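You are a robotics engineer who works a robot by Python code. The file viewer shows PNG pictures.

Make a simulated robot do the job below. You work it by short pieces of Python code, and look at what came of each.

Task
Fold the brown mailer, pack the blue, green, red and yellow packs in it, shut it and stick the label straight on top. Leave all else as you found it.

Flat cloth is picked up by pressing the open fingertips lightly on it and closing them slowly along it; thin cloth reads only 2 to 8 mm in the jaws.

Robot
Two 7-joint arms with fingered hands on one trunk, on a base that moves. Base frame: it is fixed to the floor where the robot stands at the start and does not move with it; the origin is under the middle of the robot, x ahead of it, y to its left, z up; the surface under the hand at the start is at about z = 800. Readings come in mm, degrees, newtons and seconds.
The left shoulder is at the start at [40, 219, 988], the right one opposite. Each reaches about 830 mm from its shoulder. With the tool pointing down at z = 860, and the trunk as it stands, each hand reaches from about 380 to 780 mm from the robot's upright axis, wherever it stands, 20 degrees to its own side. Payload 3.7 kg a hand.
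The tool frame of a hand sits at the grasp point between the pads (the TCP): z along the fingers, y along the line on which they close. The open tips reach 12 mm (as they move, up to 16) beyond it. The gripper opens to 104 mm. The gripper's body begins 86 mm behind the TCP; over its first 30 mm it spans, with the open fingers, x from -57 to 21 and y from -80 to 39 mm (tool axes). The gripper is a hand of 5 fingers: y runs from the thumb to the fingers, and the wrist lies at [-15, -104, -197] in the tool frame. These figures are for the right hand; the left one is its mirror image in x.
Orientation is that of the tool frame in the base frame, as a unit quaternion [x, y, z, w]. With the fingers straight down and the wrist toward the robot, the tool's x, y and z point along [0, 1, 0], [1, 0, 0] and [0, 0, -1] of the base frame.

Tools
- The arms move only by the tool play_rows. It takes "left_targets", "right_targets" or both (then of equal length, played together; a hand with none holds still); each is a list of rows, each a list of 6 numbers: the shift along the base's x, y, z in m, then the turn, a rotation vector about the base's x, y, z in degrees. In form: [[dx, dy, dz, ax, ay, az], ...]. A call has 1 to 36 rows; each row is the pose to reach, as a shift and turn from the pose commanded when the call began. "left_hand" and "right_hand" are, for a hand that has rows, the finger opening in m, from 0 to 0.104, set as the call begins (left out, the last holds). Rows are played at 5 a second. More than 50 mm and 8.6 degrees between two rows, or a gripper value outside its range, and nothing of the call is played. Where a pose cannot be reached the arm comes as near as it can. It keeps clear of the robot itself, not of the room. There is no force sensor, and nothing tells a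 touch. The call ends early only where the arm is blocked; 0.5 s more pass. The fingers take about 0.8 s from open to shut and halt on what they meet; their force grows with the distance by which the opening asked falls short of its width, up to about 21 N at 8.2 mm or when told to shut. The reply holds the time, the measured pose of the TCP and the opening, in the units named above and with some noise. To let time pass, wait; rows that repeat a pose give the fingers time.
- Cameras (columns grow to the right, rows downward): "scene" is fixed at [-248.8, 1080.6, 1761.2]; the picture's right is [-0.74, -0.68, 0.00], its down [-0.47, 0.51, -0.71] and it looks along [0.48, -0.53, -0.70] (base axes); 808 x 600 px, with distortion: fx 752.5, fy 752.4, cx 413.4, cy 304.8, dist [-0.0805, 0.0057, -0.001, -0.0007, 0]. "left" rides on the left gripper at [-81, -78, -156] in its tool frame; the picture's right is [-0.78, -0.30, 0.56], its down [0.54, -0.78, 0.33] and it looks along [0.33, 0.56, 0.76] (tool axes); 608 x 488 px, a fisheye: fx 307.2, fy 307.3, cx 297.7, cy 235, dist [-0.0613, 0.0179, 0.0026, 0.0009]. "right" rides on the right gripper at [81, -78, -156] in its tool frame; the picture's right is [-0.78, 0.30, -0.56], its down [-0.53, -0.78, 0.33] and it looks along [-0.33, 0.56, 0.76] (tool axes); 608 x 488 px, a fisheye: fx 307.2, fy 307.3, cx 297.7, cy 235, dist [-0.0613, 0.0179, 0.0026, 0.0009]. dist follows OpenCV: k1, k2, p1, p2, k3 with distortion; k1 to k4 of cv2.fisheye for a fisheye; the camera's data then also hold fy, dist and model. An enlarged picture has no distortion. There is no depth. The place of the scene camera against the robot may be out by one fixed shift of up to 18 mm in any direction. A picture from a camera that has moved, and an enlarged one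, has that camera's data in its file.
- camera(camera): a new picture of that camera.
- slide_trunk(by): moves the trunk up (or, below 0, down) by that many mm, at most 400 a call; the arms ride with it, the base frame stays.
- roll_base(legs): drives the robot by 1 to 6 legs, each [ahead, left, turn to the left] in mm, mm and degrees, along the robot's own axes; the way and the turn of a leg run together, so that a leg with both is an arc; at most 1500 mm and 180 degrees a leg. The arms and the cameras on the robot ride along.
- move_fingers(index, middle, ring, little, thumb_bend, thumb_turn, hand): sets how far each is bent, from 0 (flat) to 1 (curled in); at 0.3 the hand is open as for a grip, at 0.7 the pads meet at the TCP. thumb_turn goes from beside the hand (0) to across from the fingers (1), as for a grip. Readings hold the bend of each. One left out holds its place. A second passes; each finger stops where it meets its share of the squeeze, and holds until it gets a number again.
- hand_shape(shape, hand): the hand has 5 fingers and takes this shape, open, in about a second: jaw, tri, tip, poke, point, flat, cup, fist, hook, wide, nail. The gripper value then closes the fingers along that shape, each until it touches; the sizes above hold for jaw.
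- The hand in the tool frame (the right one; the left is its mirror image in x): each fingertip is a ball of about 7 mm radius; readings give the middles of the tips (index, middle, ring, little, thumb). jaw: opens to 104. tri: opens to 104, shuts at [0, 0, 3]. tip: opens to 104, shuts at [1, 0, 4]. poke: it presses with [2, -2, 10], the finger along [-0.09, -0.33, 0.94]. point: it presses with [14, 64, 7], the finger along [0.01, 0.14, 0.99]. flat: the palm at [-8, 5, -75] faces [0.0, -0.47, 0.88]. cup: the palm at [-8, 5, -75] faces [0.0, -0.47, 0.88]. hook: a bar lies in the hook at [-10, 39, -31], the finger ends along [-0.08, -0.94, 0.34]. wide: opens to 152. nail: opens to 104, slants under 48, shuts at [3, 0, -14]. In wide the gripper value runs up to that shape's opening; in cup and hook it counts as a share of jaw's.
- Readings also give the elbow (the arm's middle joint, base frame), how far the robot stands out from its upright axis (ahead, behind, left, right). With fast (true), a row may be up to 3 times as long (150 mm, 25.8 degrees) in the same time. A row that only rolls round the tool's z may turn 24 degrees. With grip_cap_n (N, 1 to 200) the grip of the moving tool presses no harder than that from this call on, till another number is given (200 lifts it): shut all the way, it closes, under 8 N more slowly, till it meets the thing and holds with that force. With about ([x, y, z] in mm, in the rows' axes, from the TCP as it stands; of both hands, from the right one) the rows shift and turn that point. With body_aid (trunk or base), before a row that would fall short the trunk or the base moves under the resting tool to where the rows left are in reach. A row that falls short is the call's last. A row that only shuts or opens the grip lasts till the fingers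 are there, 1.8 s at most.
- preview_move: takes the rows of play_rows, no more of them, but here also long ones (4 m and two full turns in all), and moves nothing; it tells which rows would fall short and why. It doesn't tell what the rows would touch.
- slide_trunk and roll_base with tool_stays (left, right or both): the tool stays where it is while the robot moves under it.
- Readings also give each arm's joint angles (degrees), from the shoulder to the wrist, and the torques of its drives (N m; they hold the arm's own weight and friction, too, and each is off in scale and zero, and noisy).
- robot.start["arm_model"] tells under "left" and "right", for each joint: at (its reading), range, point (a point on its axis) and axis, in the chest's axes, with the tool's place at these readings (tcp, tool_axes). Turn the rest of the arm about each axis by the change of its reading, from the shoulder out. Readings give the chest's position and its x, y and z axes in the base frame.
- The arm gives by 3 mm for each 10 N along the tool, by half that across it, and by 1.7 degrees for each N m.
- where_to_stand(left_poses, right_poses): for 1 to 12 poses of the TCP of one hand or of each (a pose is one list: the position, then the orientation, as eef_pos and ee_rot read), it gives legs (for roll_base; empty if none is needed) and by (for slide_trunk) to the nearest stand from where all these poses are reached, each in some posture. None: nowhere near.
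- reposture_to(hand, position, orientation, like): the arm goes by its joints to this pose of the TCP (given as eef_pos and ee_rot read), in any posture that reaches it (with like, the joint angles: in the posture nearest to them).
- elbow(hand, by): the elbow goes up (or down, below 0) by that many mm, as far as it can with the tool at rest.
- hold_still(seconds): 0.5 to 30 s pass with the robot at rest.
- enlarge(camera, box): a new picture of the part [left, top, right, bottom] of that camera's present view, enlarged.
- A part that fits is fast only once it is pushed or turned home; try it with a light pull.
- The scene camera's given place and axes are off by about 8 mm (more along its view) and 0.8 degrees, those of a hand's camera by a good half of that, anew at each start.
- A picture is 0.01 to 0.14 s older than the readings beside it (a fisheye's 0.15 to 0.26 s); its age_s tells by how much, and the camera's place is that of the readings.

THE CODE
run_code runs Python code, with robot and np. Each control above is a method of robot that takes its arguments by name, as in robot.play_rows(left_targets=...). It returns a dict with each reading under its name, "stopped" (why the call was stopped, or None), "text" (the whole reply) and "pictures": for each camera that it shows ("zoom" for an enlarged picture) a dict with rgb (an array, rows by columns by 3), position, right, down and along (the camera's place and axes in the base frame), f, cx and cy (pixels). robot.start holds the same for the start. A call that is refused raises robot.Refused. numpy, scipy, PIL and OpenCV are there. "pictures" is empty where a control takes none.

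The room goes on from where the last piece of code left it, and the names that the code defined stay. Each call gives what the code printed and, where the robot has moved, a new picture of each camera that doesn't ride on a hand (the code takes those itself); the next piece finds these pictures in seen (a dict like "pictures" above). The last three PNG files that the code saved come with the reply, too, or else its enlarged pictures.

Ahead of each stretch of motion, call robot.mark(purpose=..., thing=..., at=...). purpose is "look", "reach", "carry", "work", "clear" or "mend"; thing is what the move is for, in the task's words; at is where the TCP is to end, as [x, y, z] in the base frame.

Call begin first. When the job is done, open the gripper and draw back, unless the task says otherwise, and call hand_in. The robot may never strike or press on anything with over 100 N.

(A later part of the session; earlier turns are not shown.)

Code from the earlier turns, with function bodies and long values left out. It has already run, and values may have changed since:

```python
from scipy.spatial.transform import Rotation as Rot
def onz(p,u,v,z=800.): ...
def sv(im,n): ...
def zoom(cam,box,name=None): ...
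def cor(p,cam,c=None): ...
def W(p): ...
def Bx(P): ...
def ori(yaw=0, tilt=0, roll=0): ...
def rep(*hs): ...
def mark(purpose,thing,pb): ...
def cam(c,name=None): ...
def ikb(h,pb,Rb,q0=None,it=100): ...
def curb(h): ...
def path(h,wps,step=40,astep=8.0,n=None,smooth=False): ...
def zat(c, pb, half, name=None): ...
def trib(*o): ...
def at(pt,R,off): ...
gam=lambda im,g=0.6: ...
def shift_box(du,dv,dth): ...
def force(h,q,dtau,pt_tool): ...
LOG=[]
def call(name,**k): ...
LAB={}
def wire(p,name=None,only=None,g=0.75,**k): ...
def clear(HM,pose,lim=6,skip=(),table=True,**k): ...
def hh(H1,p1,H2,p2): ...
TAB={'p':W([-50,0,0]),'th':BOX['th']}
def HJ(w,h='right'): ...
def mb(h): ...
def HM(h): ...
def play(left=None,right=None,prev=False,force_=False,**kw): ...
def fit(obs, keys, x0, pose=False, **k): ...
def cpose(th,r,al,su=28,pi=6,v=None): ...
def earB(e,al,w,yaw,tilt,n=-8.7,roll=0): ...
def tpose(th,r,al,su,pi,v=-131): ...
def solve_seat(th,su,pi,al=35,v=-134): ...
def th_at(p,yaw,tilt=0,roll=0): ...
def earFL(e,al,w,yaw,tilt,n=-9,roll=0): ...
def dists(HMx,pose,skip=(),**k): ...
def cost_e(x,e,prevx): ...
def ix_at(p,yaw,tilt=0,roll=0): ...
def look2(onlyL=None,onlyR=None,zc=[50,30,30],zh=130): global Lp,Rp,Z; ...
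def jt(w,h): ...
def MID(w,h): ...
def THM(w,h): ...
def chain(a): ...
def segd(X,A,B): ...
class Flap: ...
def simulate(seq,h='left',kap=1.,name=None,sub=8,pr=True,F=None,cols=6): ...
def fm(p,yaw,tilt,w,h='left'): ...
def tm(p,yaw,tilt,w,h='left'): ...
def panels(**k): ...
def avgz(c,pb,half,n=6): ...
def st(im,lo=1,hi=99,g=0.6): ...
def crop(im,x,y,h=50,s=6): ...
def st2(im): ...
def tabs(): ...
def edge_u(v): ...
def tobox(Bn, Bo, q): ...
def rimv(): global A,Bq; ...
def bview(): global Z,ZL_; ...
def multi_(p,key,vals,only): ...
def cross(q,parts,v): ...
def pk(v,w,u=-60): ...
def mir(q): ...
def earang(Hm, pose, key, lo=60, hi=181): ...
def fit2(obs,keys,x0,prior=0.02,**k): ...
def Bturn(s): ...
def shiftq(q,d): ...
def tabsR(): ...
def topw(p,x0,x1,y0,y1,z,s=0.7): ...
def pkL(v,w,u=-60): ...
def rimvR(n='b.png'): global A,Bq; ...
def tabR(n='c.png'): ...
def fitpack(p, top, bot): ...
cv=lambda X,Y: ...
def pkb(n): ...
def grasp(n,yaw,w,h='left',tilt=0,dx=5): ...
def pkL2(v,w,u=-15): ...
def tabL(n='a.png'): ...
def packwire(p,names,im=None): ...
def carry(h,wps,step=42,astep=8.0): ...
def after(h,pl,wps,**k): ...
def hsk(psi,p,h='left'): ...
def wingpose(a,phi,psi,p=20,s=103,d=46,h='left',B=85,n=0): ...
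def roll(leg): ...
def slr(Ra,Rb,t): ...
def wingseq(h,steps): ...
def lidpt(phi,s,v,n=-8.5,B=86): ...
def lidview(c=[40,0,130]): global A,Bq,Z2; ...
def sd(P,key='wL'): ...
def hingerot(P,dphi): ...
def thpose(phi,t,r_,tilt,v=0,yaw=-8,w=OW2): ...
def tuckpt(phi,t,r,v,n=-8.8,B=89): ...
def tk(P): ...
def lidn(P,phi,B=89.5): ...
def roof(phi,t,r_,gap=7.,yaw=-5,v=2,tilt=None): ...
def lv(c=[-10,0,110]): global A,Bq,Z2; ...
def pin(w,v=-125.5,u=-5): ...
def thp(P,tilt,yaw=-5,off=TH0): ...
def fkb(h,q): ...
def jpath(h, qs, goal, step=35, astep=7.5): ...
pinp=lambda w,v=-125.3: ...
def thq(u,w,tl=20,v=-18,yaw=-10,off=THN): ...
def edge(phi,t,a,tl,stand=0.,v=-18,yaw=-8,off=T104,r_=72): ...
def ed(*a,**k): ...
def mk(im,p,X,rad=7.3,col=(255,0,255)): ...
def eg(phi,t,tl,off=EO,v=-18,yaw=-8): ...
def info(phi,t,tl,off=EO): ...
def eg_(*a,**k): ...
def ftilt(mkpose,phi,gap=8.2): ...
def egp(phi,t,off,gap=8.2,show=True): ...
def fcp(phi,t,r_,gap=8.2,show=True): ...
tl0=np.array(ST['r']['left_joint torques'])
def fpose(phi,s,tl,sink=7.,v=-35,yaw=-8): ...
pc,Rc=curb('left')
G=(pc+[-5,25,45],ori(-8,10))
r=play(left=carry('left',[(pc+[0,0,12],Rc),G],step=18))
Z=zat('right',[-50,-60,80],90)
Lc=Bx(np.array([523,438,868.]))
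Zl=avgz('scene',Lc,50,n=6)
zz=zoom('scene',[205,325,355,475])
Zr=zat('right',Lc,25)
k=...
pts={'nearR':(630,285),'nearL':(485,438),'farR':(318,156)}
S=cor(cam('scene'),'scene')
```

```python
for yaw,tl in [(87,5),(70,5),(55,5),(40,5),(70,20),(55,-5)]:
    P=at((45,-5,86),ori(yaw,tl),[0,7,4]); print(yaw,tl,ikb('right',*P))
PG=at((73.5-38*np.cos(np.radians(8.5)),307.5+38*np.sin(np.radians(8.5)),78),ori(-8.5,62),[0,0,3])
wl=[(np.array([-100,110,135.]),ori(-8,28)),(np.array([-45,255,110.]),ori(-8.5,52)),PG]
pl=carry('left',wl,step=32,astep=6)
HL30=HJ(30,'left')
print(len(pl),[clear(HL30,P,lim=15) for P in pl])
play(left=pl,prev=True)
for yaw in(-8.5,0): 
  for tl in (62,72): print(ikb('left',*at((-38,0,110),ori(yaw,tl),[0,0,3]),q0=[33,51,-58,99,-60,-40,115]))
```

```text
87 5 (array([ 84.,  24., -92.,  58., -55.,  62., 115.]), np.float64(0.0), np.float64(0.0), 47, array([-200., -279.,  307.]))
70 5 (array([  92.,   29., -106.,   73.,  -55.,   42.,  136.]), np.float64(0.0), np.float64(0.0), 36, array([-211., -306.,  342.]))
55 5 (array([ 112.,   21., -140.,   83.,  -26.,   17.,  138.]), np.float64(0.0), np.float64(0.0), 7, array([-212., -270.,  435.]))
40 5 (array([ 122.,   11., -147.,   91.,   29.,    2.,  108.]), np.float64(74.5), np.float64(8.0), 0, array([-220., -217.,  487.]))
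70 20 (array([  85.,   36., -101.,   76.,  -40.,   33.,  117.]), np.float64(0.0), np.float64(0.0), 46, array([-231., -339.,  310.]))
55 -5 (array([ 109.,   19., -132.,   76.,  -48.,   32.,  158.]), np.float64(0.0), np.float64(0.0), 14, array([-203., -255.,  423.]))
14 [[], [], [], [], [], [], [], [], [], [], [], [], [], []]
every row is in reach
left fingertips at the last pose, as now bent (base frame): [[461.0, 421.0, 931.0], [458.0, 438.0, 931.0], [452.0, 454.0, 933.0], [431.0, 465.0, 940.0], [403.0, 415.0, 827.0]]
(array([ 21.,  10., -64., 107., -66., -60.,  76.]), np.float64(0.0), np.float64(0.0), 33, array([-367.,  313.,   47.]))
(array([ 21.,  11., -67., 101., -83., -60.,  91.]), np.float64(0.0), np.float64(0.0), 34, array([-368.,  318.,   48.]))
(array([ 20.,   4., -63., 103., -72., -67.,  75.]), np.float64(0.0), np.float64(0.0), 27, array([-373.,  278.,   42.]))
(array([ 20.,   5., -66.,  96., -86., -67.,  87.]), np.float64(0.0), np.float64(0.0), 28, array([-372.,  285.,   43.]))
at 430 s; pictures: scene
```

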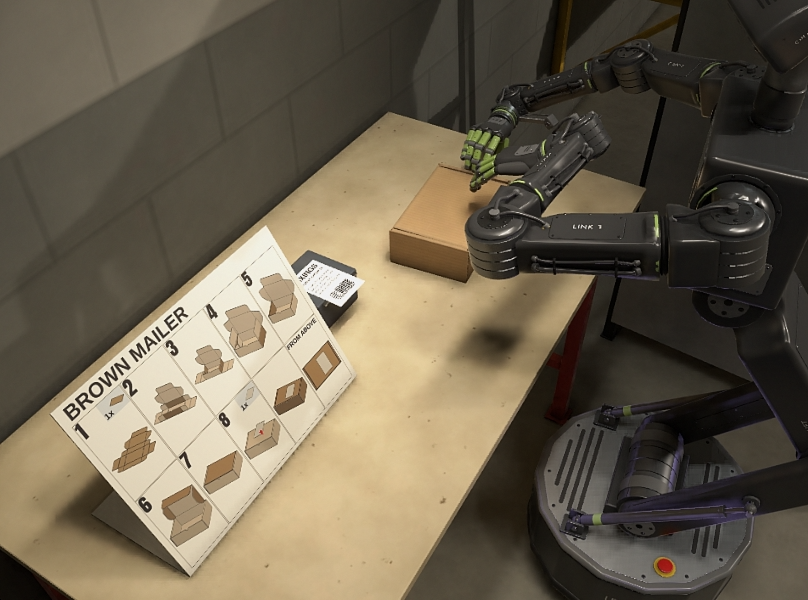

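```python
mark('reach','label',PG[0])
r=call('hand_shape',shape='tri',hand='left')
wl=[(np.array([-100,110,135.]),ori(-8,28)),(np.array([-30,275,108.]),ori(-8.5,54))]
pl=carry('left',wl,step=36,astep=6)
pr=carry('right',[pinp(100,-127),pinp(135,-130)],step=14)
r=play(left=pl,right=pr,lh=32)
print(r['left_fingertips'])
A=zat('left',[110,300,75],110); sv(gam(A['rgb'],.8),'a.png')
Z2=zat('scene',[0,0,60],100); wire(Z2,'b.png',only=['lid','sL','sR','F','B'])
```

```text
t 434.2 stopped None
left [-28.3 275.  108.9]  err [1.7 0.  0.9] [-0.3  0.2  0.1] w 33.2 tri bend [0.58, 0.58, 0.95, 0.96, 0.57, 1.0]
   tips [[-13.2, 263.8, 125.2], [-10.4, 281.3, 125.6], [-72.6, 307.4, 135.2], [-76.7, 318.3, 138.0], [-40.3, 277.4, 87.2]]
   q [68.5, 66.5, -109.5, 126.1, -46.8, -64.2, 118.6] tau [10.38, 1.86, 5.75, 2.76, -0.94, -0.67, 0.0] elbow [-355.  561.  275.]
right [ -17.3 -162.9  109.1]  err [ 0.3 -1.   1. ] [ 0.1 -0.1  0. ] w 70.2 jaw bend [0.43, 0.43, 0.43, 0.43, 0.43, 0.99]
   tips [[-21.7, -130.3, 136.7], [-4.4, -130.5, 136.0], [11.6, -134.2, 139.6], [27.2, -142.8, 149.3], [-18.9, -190.8, 77.2]]
   q [80.3, 50.4, -106.6, 59.8, 4.1, 76.8, 67.1] tau [14.82, 1.1, 3.94, -1.4, 1.03, 0.54, 0.0] elbow [-284. -393.  292.]
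[[-9.0, 22.9, 3.8], [8.8, 23.5, 3.7], [25.4, -7.3, -54.7], [35.6, -8.3, -61.0], [0.7, -24.7, 3.0]]
at 434 s; pictures: scene, a.png, b.png
```

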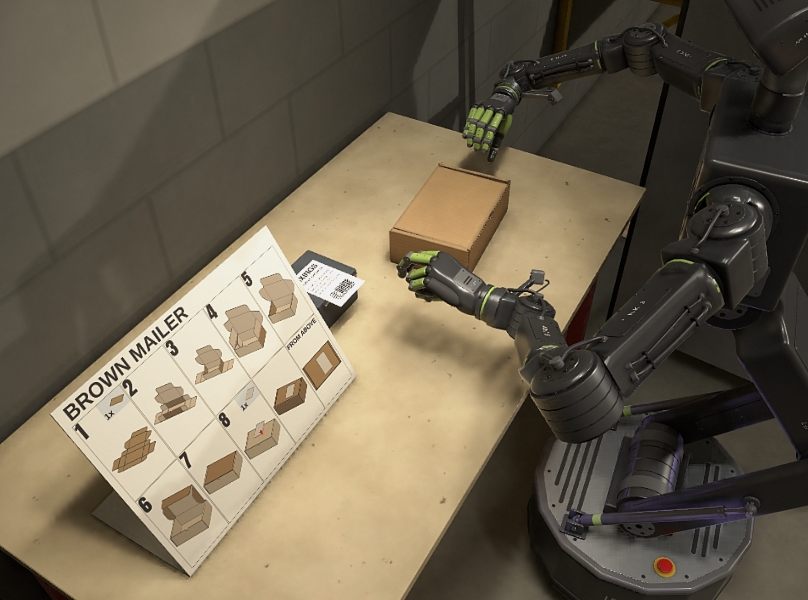

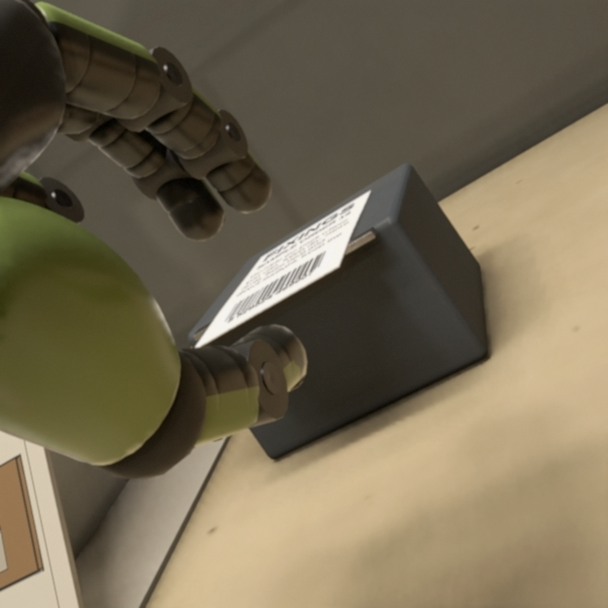

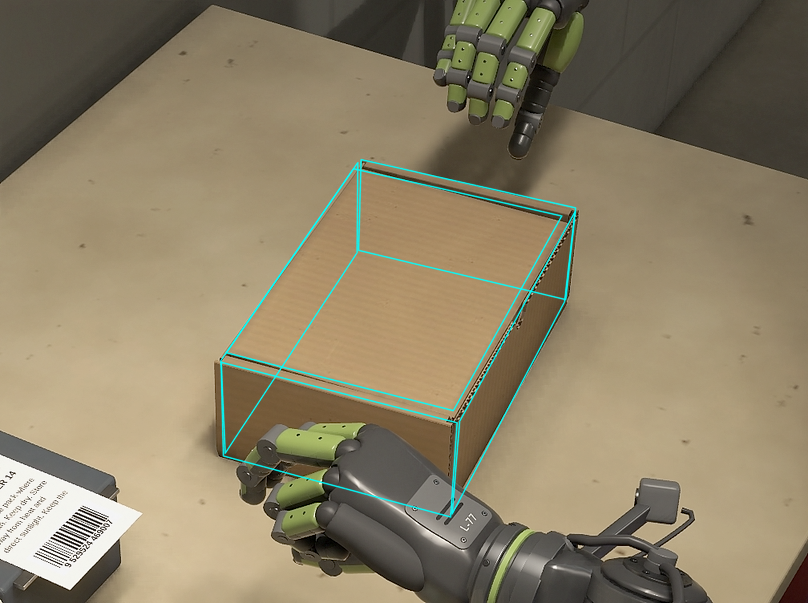

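```python
Zs=avgz('scene',[0,0,70],66,n=5); Zs['rgb']=Zs['rgb'].astype(np.uint8); sv(gam(Zs['rgb'],.8),'b.png')
A=avgz('left',[95,300,75],52,n=4); A['rgb']=A['rgb'].astype(np.uint8); sv(gam(A['rgb'],.8),'a.png')
Zr=zat('right',[0,0,78],170); sv(gam(Zr['rgb'],.8),'c.png')
```

```text
at 434 s; pictures: b.png, a.png, c.png
```

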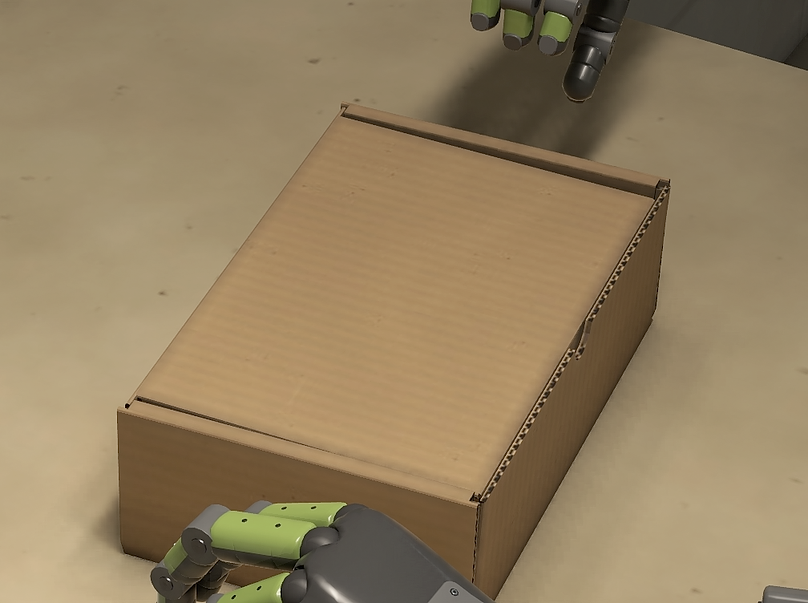

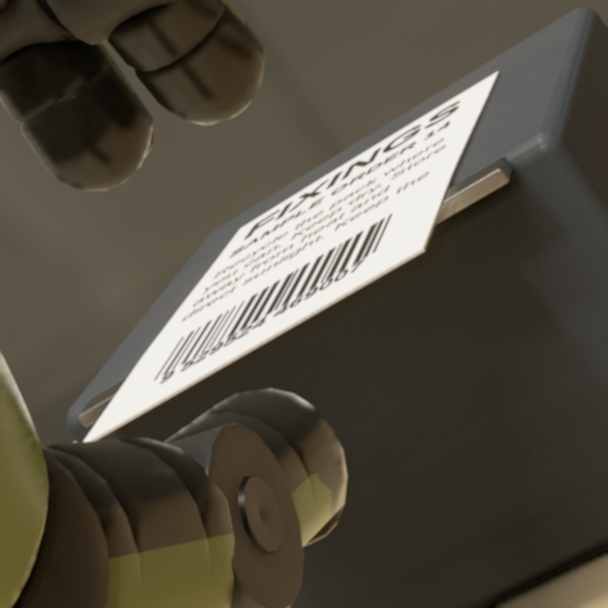

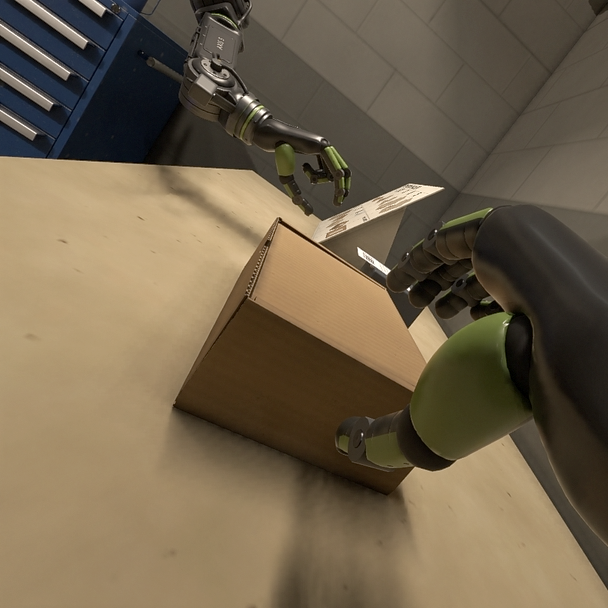

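```python
C=np.array([Bx(onz(Zs,*p_,z=881)) for p_ in [(118,409),(481,503),(670,181),(342,104)]]); print(C.round(1),C.mean(0))
hd=lambda a,b: np.degrees(np.arctan2(*(b-a)[[1,0]]))
print(hd(C[1],C[0]),hd(C[2],C[3]),hd(C[2],C[1])-90,hd(C[3],C[0])-90)
print('bottom',[Bx(onz(Zs,*p_,z=800)).round(1) for p_ in [(123,553),(652,322)]])
print('right cam',trib((Zs,670,181),(Zr,248,296)),trib((Zs,481,503),(Zr,279,217)))
for a_,b_ in [((630,285),(424,251)),((485,438),(84,441)),((318,156),(498,71)),((585,238),(501,168))]:
    print(trib((Zl,*a_),(A,*b_)))
```

```text
[[  82.5  127.7   81. ]
 [ -78.7  128.3   81. ]
 [ -83.4 -120.4   81. ]
 [  77.1 -122.7   81. ]] [-0.62531306  3.20567642 81.        ]
-0.19962399343307938 -0.8273825052618845 -1.0803492653847684 -1.2330813403332144
bottom [array([ 82.8, 125.9,  -0. ]), array([ -81.7, -122. ,   -0. ])]
right cam (array([ -83. , -122.4,   79.6]), [0.1, 0.1]) (array([-78.8, 127.4,  80.2]), [0.3, 0.3])
(array([ 67.4, 271.1,  74.8]), [0.4, 0.4])
(array([ 78.5, 345.6,  75.3]), [0.2, 0.2])
(array([179.5, 254.9,  76. ]), [0.4, 0.4])
(array([ 89.3, 256. ,  74.6]), [0.3, 0.3])
at 434 s; pictures: none, as the robot has not moved
```

```python
LB={k:W(np.array(v)) for k,v in dict(nR=(67.4,271.1,75),nL=(78.5,345.6,75.2),fR=(179.5,254.9,75.8)).items()}
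shift_box(-0.6,2.3,-1.1)
nR,nL,fR=[Bx(LB[k]) for k in('nR','nL','fR')]
lyaw=(hd(nR,fR)+hd(nR,nL)-90)/2; ld=np.array([np.cos(np.radians(lyaw)),np.sin(np.radians(lyaw)),0]); nc=(nR+nL)/2
print(nc,lyaw)
PC=np.array([0,0,3.3])
def lp(d,dw=0,tl=62): return at(nc+ld*d+[0,0,dw]-[1.0,0,0.9],ori(lyaw,tl),PC)
pl=carry('left',[lp(-35,3),lp(-8,0),lp(13.5)],step=18,astep=4)
RH=at((45,-70,140),ori(80,10),[0,7,4])
pr=carry('right',[RH],step=20,astep=6)
mark('reach','label',lp(13.5)[0])
r=play(left=pl,right=pr,rh=6)
A=zat('left',nc+ld*15,75); sv(gam(A['rgb'],.7),'a.png')
Z2=zat('scene',nc+ld*30,50); sv(gam(Z2['rgb'],.7),'b.png')
```

```text
{'c': array([504.48908693, 116.77776173, 800.        ]), 'th': np.float64(19.166004848515847)}
[ 67.66106838 307.40557058  75.1       ] -7.248724759017577
t 436.6 stopped None
left [ 77.8 307.   76.6]  err [0.6 0.9 0.9] [-0.2 -0.1 -0.1] w 33.2 tri bend [0.58, 0.58, 0.95, 0.96, 0.57, 1.0]
   tips [[90.6, 296.3, 95.1], [93.1, 314.0, 95.6], [29.7, 338.8, 95.6], [25.0, 349.7, 97.7], [69.1, 308.8, 53.4]]
   q [65.7, 54.3, -107.0, 94.7, -60.6, -58.5, 140.4] tau [14.01, 3.23, 6.35, 1.6, -0.61, -1.03, 0.0] elbow [-315.  517.  249.]
right [ 44.9 -76.7 143. ]  err [1.2 0.8 0.3] [ 0.  -0.   0.3] w 5.0 jaw bend [0.68, 0.68, 0.68, 0.68, 0.69, 1.0]
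   tips [[40.3, -65.9, 140.6], [58.0, -68.9, 140.6], [74.5, -71.5, 143.7], [88.2, -75.5, 157.2], [43.4, -87.0, 138.2]]
   q [106.7, 33.4, -125.3, 69.0, -18.0, 50.4, 102.5] tau [17.23, -0.76, 5.11, -2.33, 0.73, -0.23, -0.04] elbow [-223. -331.  404.]
at 437 s; pictures: scene, a.png, b.png
```

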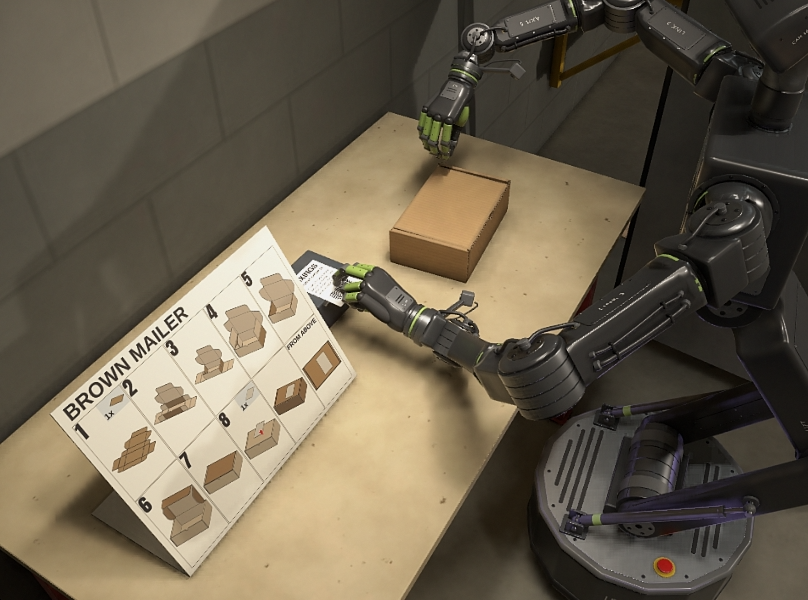

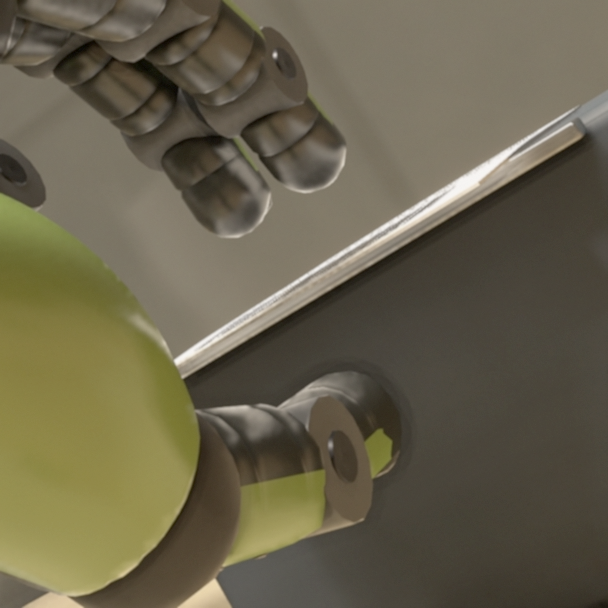

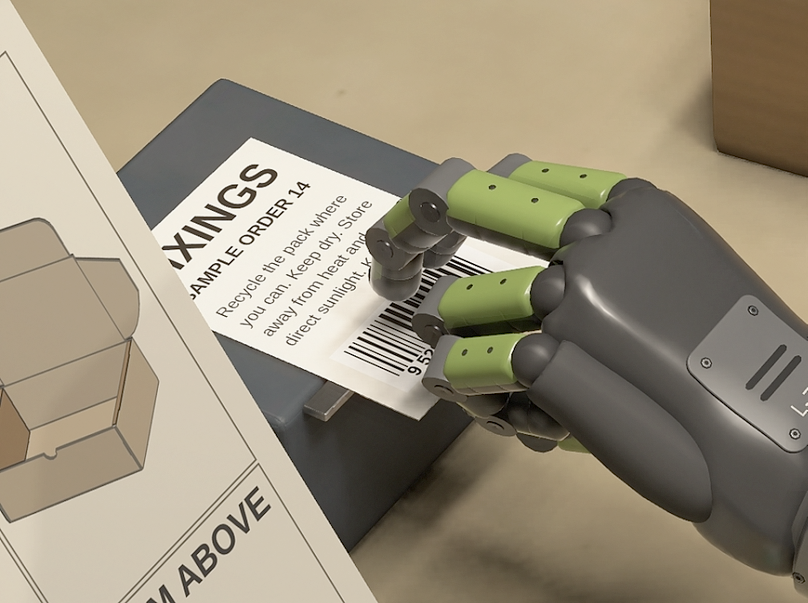

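```python
mark('reach','label',lp(13.5)[0])
r=play(left=[lp(13.5)],lh=0,grip_cap_n=8)
print(r['left_fingertips'],r['text'][:300])
A=zat('left',nc+ld*15,75); sv(gam(A['rgb'],.7),'a.png')
Z2=zat('scene',nc+ld*30,50); sv(gam(Z2['rgb'],.7),'b.png')
```

```text
t 438.6 stopped None
left [ 78.9 305.6  78. ]  err [ 1.8 -0.4  2.3] [-0.2 -0.3 -0.1] w 4.8 tri bend [0.7, 0.7, 1.0, 1.0, 0.67, 1.0]
   tips [[83.3, 295.9, 82.6], [86.6, 313.7, 82.3], [24.3, 338.0, 100.9], [20.0, 349.0, 102.9], [76.7, 306.3, 68.4]]
   q [65.7, 54.3, -107.0, 94.6, -60.7, -58.7, 140.5] tau [11.88, 2.64, 4.93, 0.73, -0.35, -0.3, 0.04] elbow [-315.  516.  254.]
[[-9.1, 6.6, 2.8], [8.9, 6.9, 3.8], [25.1, -6.8, -62.3], [35.4, -7.6, -68.2], [0.4, -9.6, 2.4]] t: 438.6
left_eef_pos: [478.7, 431.4, 878.0]
left_ee_rot: [0.539, 0.665, 0.401, 0.327]
left_grip_width: 4.8
left_shape: tri
left_bend: [0.7, 0.7, 1.0, 1.0, 0.67, 1.0]
left_fingertips: [[-9.1, 6.6, 2.8], [8.9, 6.9, 3.8], [25.1, -6.8, -62.3], [35.4, -7.6, -68.2], [0.4, -9.6, 2.4]]
left_joint angles: [
at 439 s; pictures: scene, a.png, b.png
```

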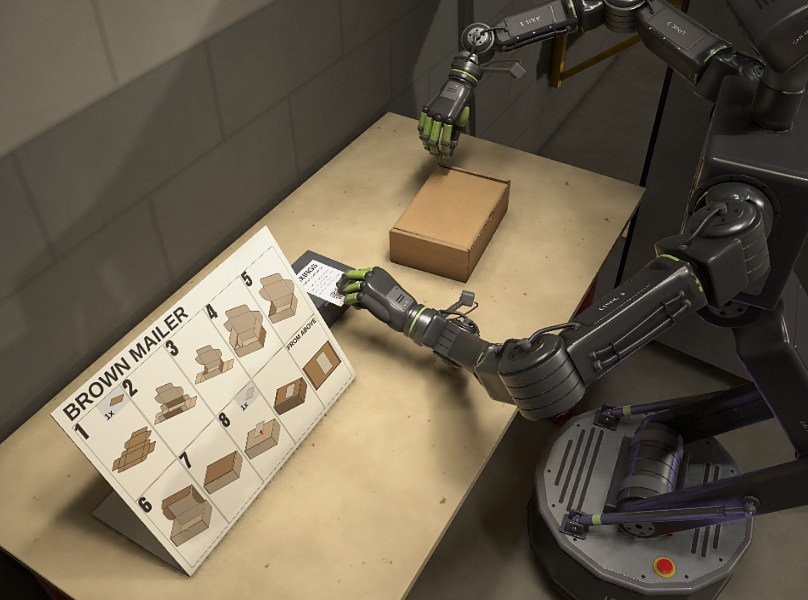

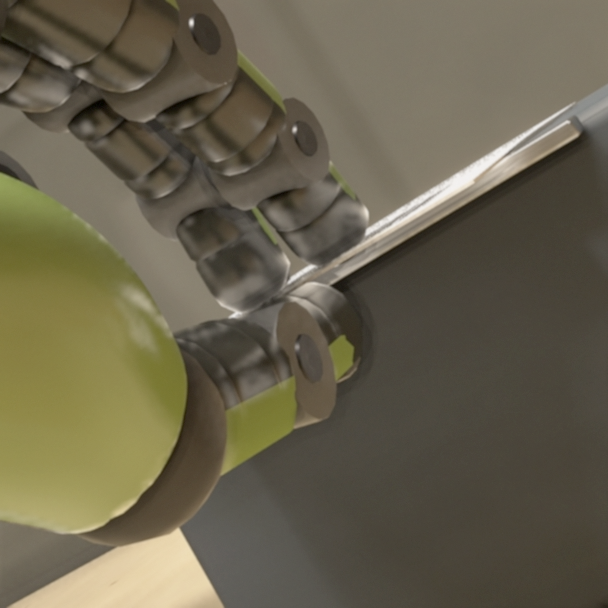

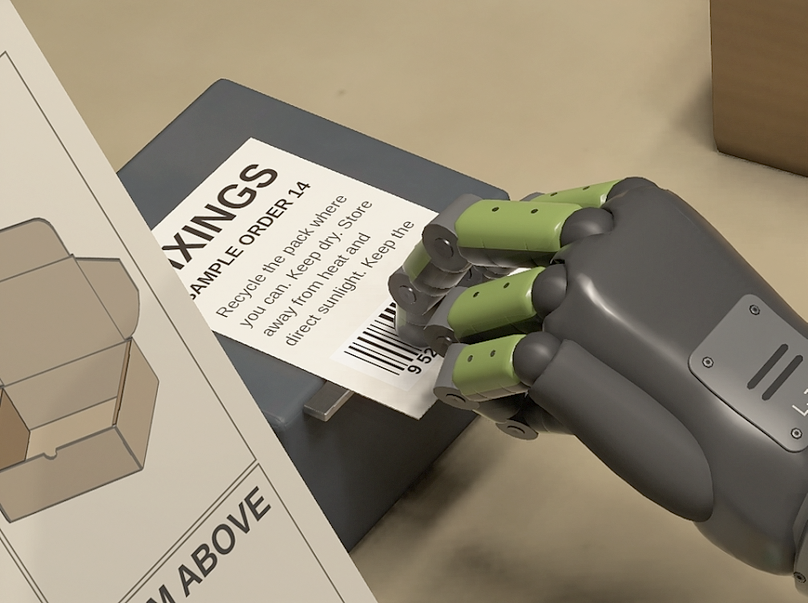

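```python
tl1=np.array(r['left_joint torques'])
mark('carry','label (peel it off the dispenser)',lp(15,16)[0])
r=play(left=[lp(13.5,4),lp(13.8,8),lp(14.2,12),lp(14.8,16)])
print(r['left_fingertips'],force('left',r['left_joint angles'],np.array(r['left_joint torques'])-tl1,PC))
A=zat('left',nc+ld*30,95); sv(gam(A['rgb'],.7),'a.png')
Z2=zat('scene',nc+ld*30,50); sv(gam(Z2['rgb'],.7),'b.png')
```

```text
t 440.5 stopped None
left [ 80.6 306.7  91.4]  err [ 2.1  0.8 -0.3] [-0.1 -0.   0.1] w 1.7 tri bend [0.71, 0.71, 1.0, 1.0, 0.68, 1.0]
   tips [[84.2, 297.2, 93.7], [85.8, 315.0, 93.5], [24.8, 339.0, 117.9], [22.0, 351.3, 119.7], [78.6, 305.9, 83.9]]
   q [67.0, 55.6, -106.0, 96.9, -58.9, -57.3, 138.4] tau [13.71, 2.81, 6.35, 2.01, -0.75, -0.81, 0.08] elbow [-318.  519.  256.]
[[-8.9, 4.3, 3.2], [8.9, 3.8, 2.7], [25.0, -4.4, -64.9], [36.9, -4.8, -69.5], [-1.0, -7.5, 1.9]] (array([-2.6, -0.2,  3.7]), array([ 0.31,  0.15,  0.22,  0.46,  0.12,  0.02, -0.04]))
at 440 s; pictures: scene, a.png, b.png
```

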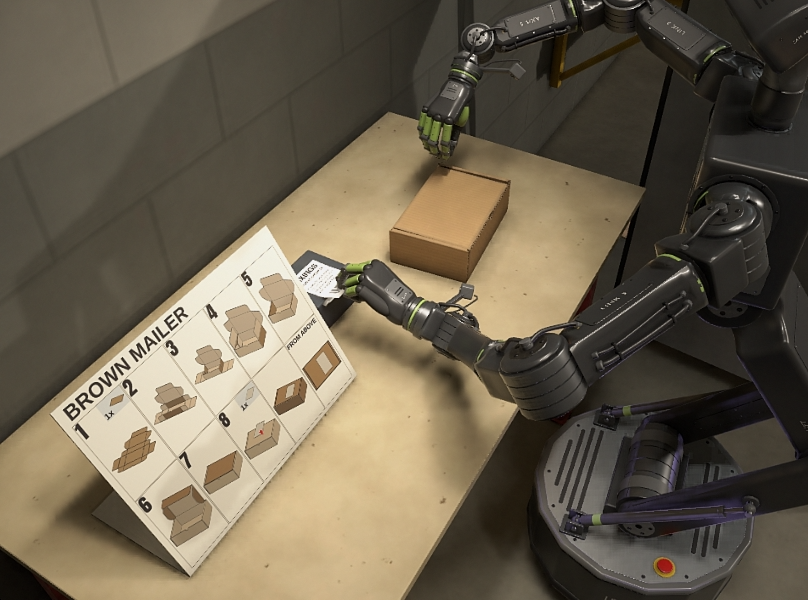

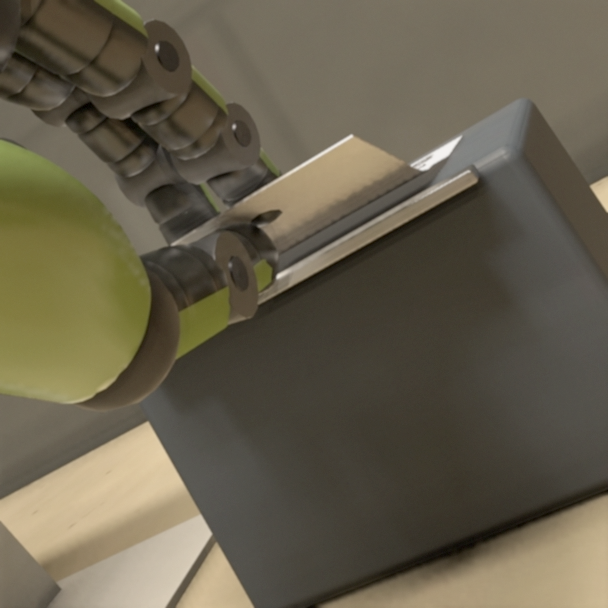

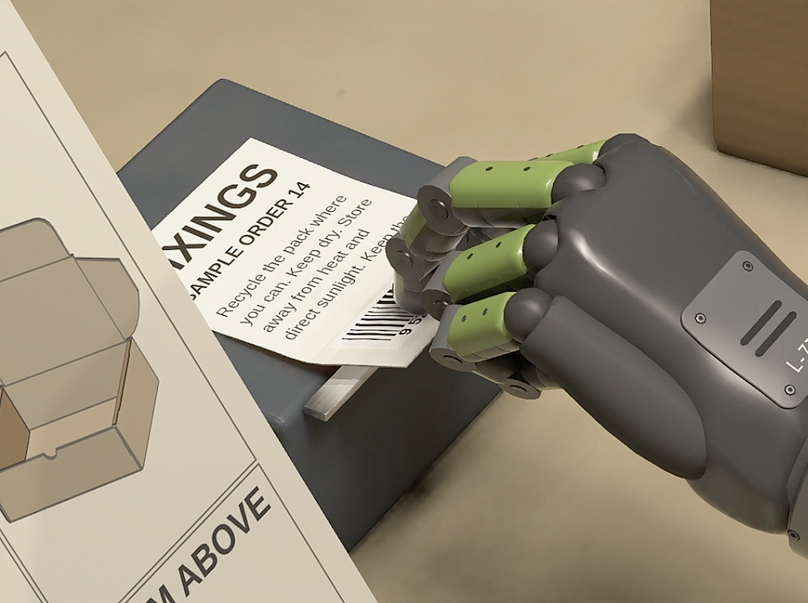

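```python
def peel(L,th,tl): return lp(13.5+L*(1-np.cos(np.radians(th))),L*np.sin(np.radians(th))+1,tl)
wp=[peel(42,35,57),peel(55,42,51),peel(70,48,46)]
pl=path('left',wp,step=7,astep=3)
mark('carry','label (peel it off the dispenser)',peel(104,50,44)[0])
r=play(left=pl)
print(r['left_fingertips'],force('left',r['left_joint angles'],np.array(r['left_joint torques'])-tl1,PC))
A=zat('left',nc+ld*50+[0,0,20],110); sv(gam(A['rgb'],.7),'a.png')
Z2=zat('scene',nc+ld*30,50); sv(gam(Z2['rgb'],.7),'b.png')
```

```text
t 442.5 stopped None
left [102.5 302.1 130. ]  err [ 1.8 -1.   0.5] [-0.2  0.   0.1] w 0.0 tri bend [0.71, 0.71, 1.0, 1.0, 0.69, 1.0]
   tips [[106.6, 292.6, 130.9], [109.0, 309.7, 130.8], [56.3, 333.2, 171.8], [54.2, 345.5, 174.7], [99.3, 301.4, 124.1]]
   q [83.2, 57.7, -108.0, 102.4, -25.2, -41.1, 116.5] tau [14.84, 0.89, 7.08, 0.59, -0.67, -0.47, 0.03] elbow [-312.  524.  308.]
[[-8.9, 4.3, 3.2], [8.3, 4.4, 3.4], [25.0, -4.4, -64.9], [36.9, -4.8, -69.5], [-1.1, -6.4, 1.9]] (array([ 5.6, -2.1,  1.9]), array([ 0.67, -0.28,  0.1 ,  0.21,  0.14, -0.02, -0.1 ]))
at 442 s; pictures: scene, a.png, b.png
```

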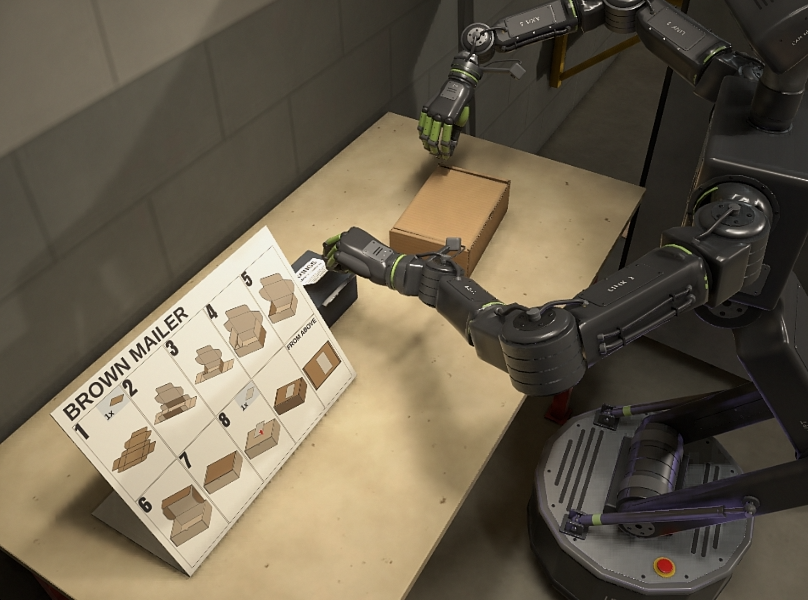

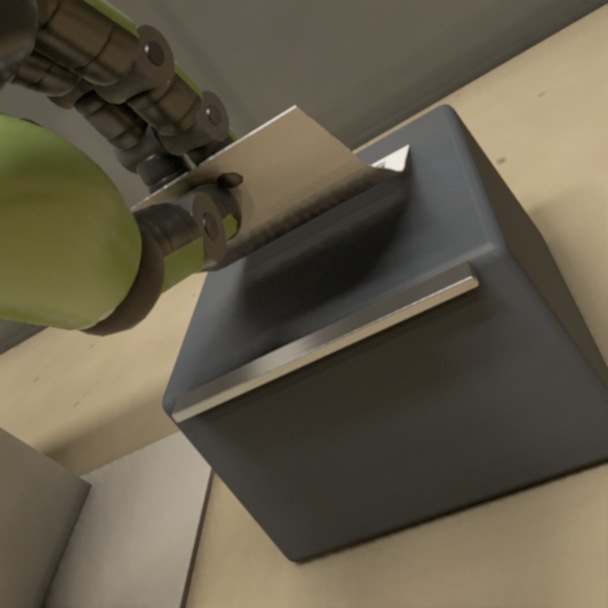

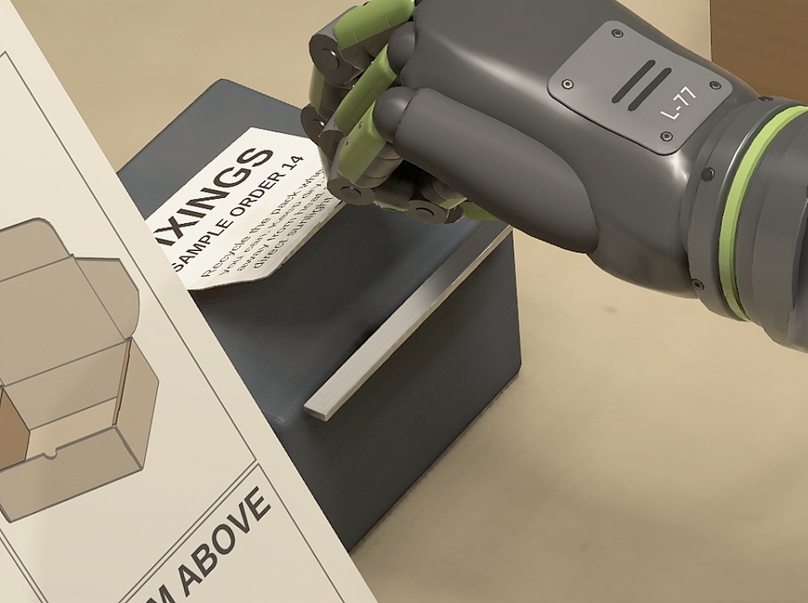

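```python
wp=[peel(85,50,45),peel(104,52,45),lp(45,108,45)]
pl=carry('left',wp,step=11,astep=3)
G=at((-20,22,186),ori(0,47),PC)
mark('carry','label',G[0])
r=play(left=pl,quiet=True)
A=zat('left',nc+ld*80+[0,0,50],130); sv(gam(A['rgb'],.7),'a.png')
Z2=zat('scene',nc+ld*50+[0,0,40],60); sv(gam(Z2['rgb'],.7),'b.png'); rep('left')
```

```text
t 444.2 stopped None
left [108.8 300.4 185.4]  err [-0.2 -1.7  0.9] [-0.  -0.3  0.2] w 0.0 tri bend [0.71, 0.71, 1.0, 1.0, 0.68, 1.0]
   tips [[111.5, 291.3, 186.1], [115.8, 308.9, 185.4], [62.9, 331.2, 227.9], [60.9, 343.4, 230.9], [103.8, 299.3, 177.7]]
   q [94.0, 58.2, -110.9, 104.5, -12.1, -39.0, 108.5] tau [14.44, -0.94, 7.45, -0.38, -0.79, -0.33, 0.1] elbow [-315.  527.  340.]
at 444 s; pictures: scene, a.png, b.png
```

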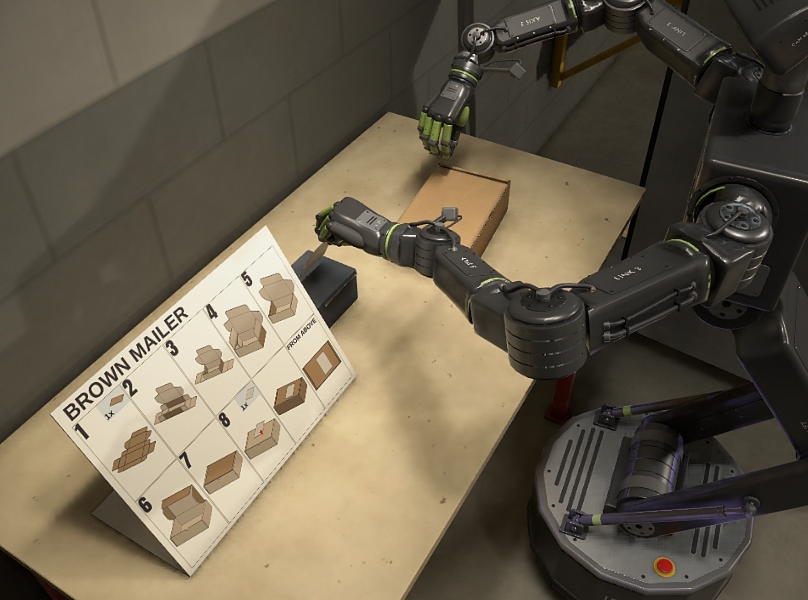

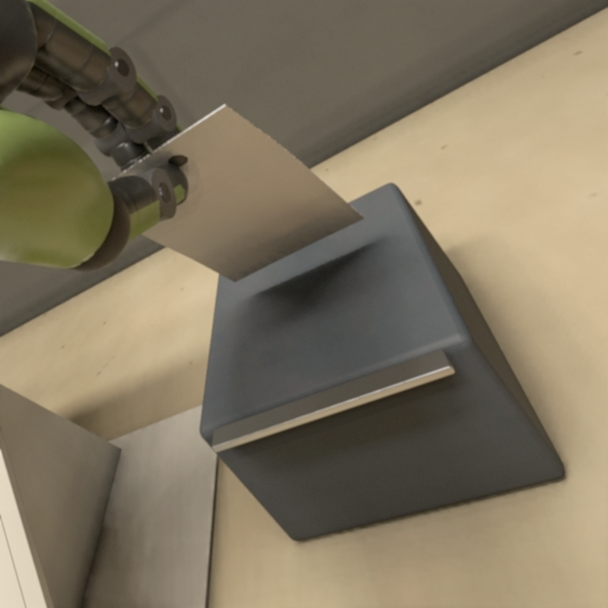

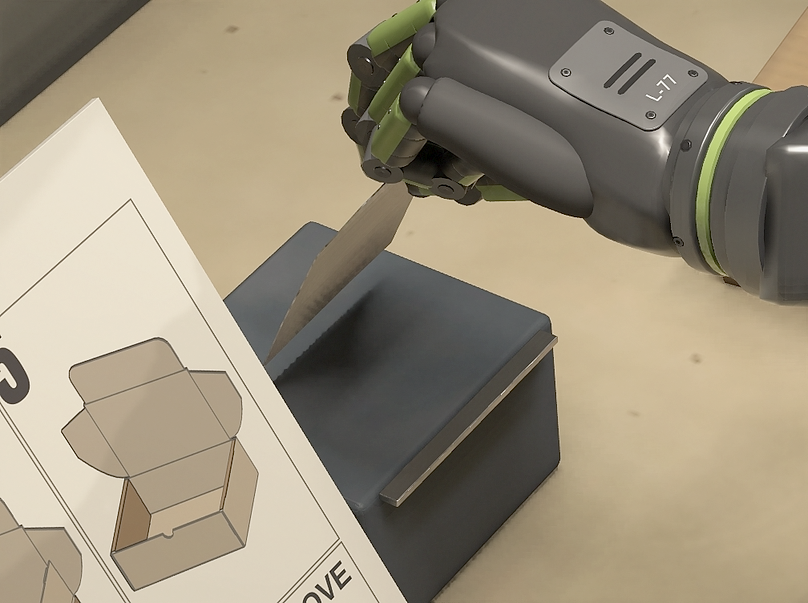

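```python
G=at((-28,18,182),ori(0,64),PC)
wp=[at((70,240,192),ori(-6,51),PC),at((5,110,190),ori(-2,60),PC),G]
pl=carry('left',wp,step=26,astep=4)
mark('carry','label',G[0])
r=play(left=pl)
A=zat('left',[10,18,140],130); sv(gam(A['rgb'],.7),'a.png')
Z2=zat('scene',[0,0,100],70); sv(gam(Z2['rgb'],.8),'b.png')
Zr=cor(cam('right'),'right'); sv(gam(Zr['rgb'],.7),'c.png')
```

```text
t 448.0 stopped None
left [-29.   15.9 184.4]  err [ 2.  -2.1  1. ] [-0.1  0.1 -0.2] w 0.6 tri bend [0.71, 0.71, 1.0, 1.0, 0.68, 1.0]
   tips [[-25.5, 7.2, 186.3], [-23.9, 25.4, 185.0], [-89.1, 41.2, 209.0], [-93.3, 53.1, 210.7], [-31.1, 14.2, 175.6]]
   q [71.3, 12.1, -104.2, 113.4, -33.3, -106.0, 96.0] tau [15.14, -0.82, 6.11, 2.33, -1.17, -0.03, 0.09] elbow [-199.  317.  232.]
at 448 s; pictures: scene, a.png, b.png, c.png
```

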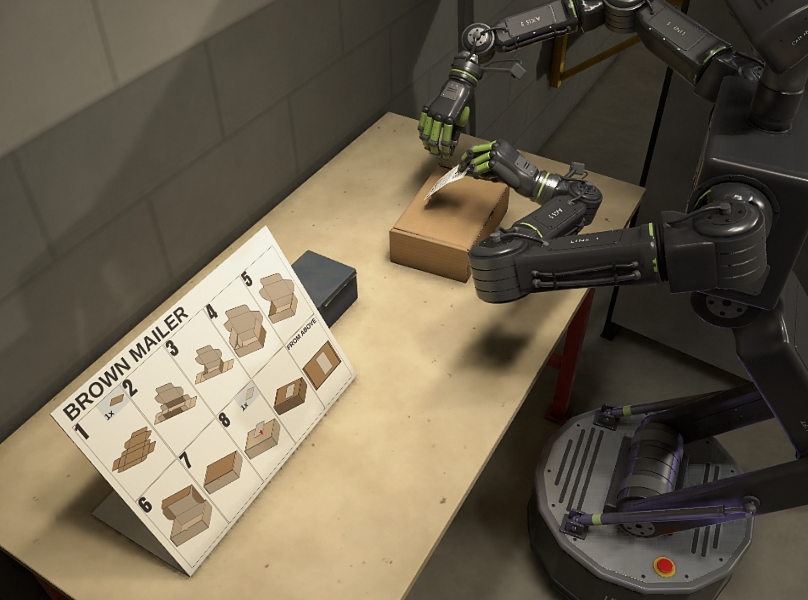

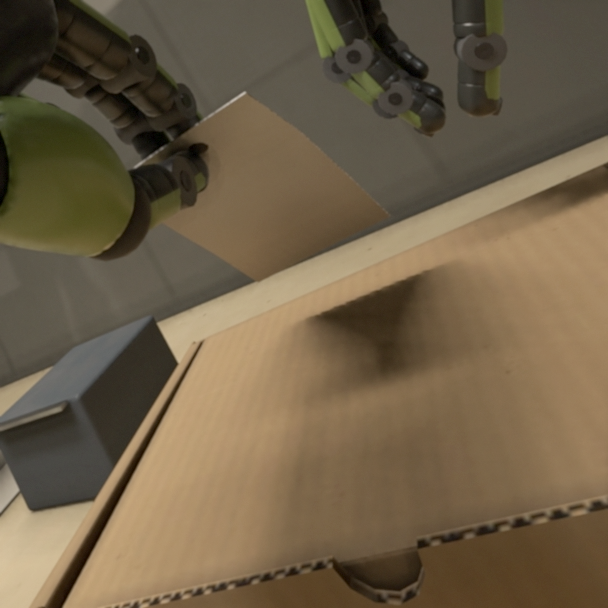

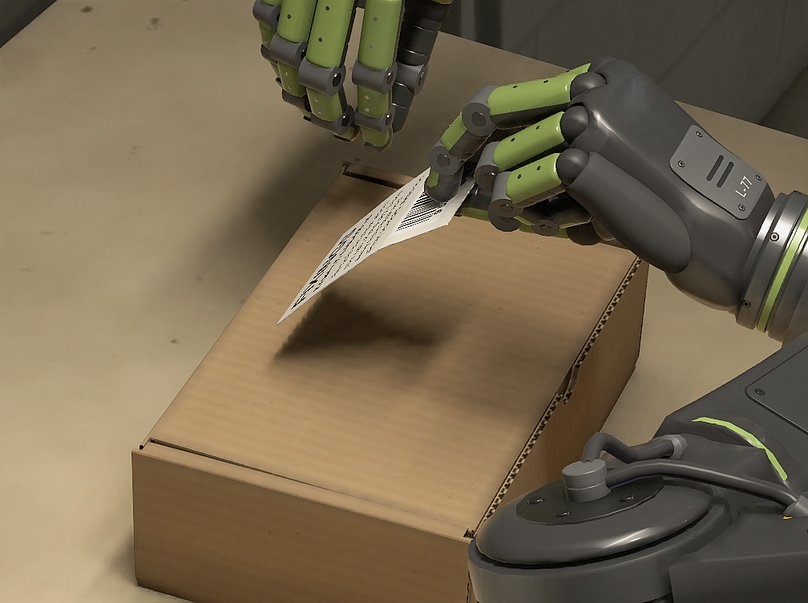

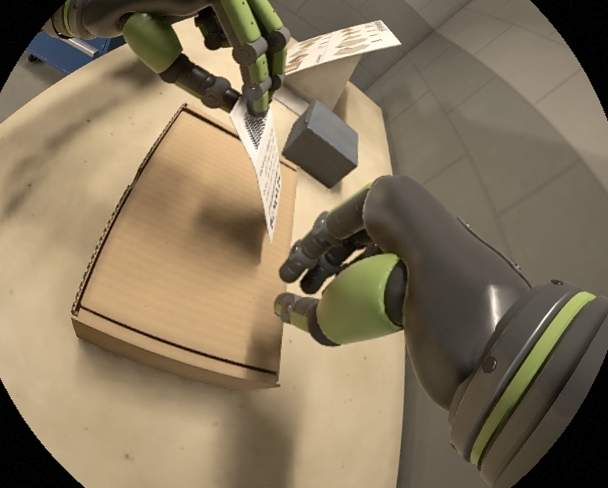

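```python
Zr=zat('right',[5,0,145],85); sv(gam(Zr['rgb'],.8),'c.png')
print('farL',trib((A,257,281),(Z2,277,324)))
```

```text
farL (array([ 44.1,  48.2, 107.4]), [0.4, 0.4])
at 448 s; pictures: c.png
```

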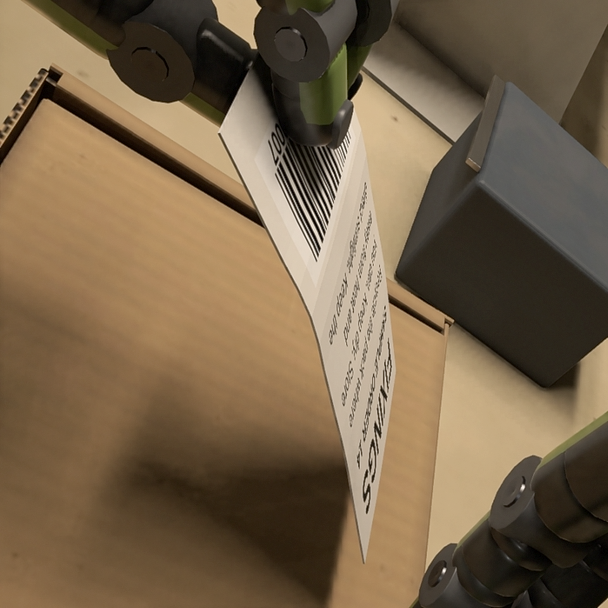

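```python
cn={}
cn['fL']=trib((A,257,281),(Z2,277,324),(Zr,394,381))
cn['fR']=trib((A,390,215),(Zr,365,562))
cn['nR']=trib((A,245,92),(Zr,219,132))
cn['bendR']=trib((A,304,132),(Zr,311,314))
for k,v in cn.items(): print(k,v)
fLp,fRp,nRp=[np.array(cn[k][0]) for k in('fL','fR','nR')]
e=fLp-fRp; print('far edge',e,np.linalg.norm(e),'yaw',np.degrees(np.arctan2(-e[0],e[1])),'roll',np.degrees(np.arcsin(e[2]/np.linalg.norm(e))),'mid',(fLp+fRp)/2)
print('side',fRp-nRp,np.linalg.norm(fRp-nRp))
print('nL by scene',[Bx(onz(Z2,447,226,z=800+z_)).round(1) for z_ in (184,187,190)], nRp+e)
p,R=mb('left'); print('tool coords',{k:(R.T@(np.array(v[0])-p)).round(1) for k,v in cn.items()})
Cc=np.array([Bx(onz(Z2,*p_,z=880)) for p_ in [(132,450),(472,543),(343,161)]]); print(Cc.round(1))
```

```text
fL (array([ 44.6,  47.2, 106.4]), [1.5, 0.5, 1.5])
fR (array([ 41.3, -27.7, 109.8]), [0.4, 0.4])
nR (array([-39.6, -22.2, 189. ]), [0.7, 0.7])
bendR (array([ -8.8, -24.5, 166.3]), [1.7, 1.7])
far edge [ 3.3 74.9 -3.4] 75.04971685489559 yaw -2.5227486190456085 roll -2.5965767267109143 mid [ 42.95   9.75 108.1 ]
side [ 80.9  -5.5 -79.2] 113.34769516845061
nL by scene [array([-35.2,  51.1, 184. ]), array([-36.7,  55.3, 187. ]), array([-38.1,  59.4, 190. ])] [-36.3  52.7 185.6]
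tool coords {'fL': array([ 31.7, -37.6, 100.3]), 'fR': array([-43.2, -36. ,  96.1]), 'nR': array([-38.2,  -0.5, -11.4]), 'bendR': array([-40.3,  -7.3,  26.3])}
[[  81.5  125.8   80. ]
 [ -80.2  126.4   80. ]
 [  81.5 -126.6   80. ]]
at 448 s; pictures: none, as the robot has not moved
```

```python
p,R=mb('left'); pc,Rc=curb('left')
en=e/np.linalg.norm(e); ax=np.cross(en,[0,1,0]); Rcor=Rot.from_rotvec(ax/np.linalg.norm(ax)*np.arcsin(np.linalg.norm(ax))).as_matrix()
FEt=R.T@((fLp+fRp)/2-p); Nt=R.T@(nRp+e/2-p); d1=R.T@(np.array(cn['bendR'][0])-nRp); Qt=Nt+14*d1/np.linalg.norm(d1)
RL=Rcor@R; dRc=Rc@R.T   # commanded vs measured turn
print(FEt,Nt,Qt,RL@(FEt-Qt),np.linalg.norm(FEt-Qt))
OFFL=np.array([1.0,-.8,1.3])
P1=at((59.5,0,86),RL,FEt); P1=(P1[0]-OFFL,dRc@P1[1])
HL0=HM('left'); HR6=HM('right')
print(P1[0],hh(HL0,P1,HR6,mb('right')))
mark('carry','label',P1[0])
r=play(left=carry('left',[P1],step=9,astep=2))
A=zat('left',[30,0,110],110); sv(gam(A['rgb'],.7),'a.png')
Z2=zat('scene',[10,0,100],50); sv(gam(Z2['rgb'],.8),'b.png')
Zr=zat('right',[20,0,120],85); sv(gam(Zr['rgb'],.8),'c.png')
```

```text
[ -5.7381907  -36.80058869  98.20865129] [-0.70756819 -1.35355804 -9.33622704] [-1.48692316 -3.83904268  4.41931627] [ 69.71725028   1.62435847 -70.97776149] 99.50364894476611
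[-13.54516028   0.33403623 161.12922939] idx3-idx1 58
t 449.5 stopped None
left [-11.2  -1.1 162. ]  err [ 2.4 -1.4  0.9] [-0.3 -0.1 -0.1] w 0.0 tri bend [0.71, 0.71, 1.0, 1.0, 0.68, 1.0]
   tips [[-6.0, -8.5, 163.6], [-6.6, 8.6, 163.1], [-72.5, 20.3, 187.3], [-77.3, 31.9, 189.5], [-12.7, -1.9, 154.1]]
   q [63.3, 8.6, -98.4, 104.3, -39.3, -101.1, 90.4] tau [14.16, -2.69, 5.86, 2.28, -1.26, 0.02, 0.08] elbow [-209.  297.  189.]
at 449 s; pictures: scene, a.png, b.png, c.png
```

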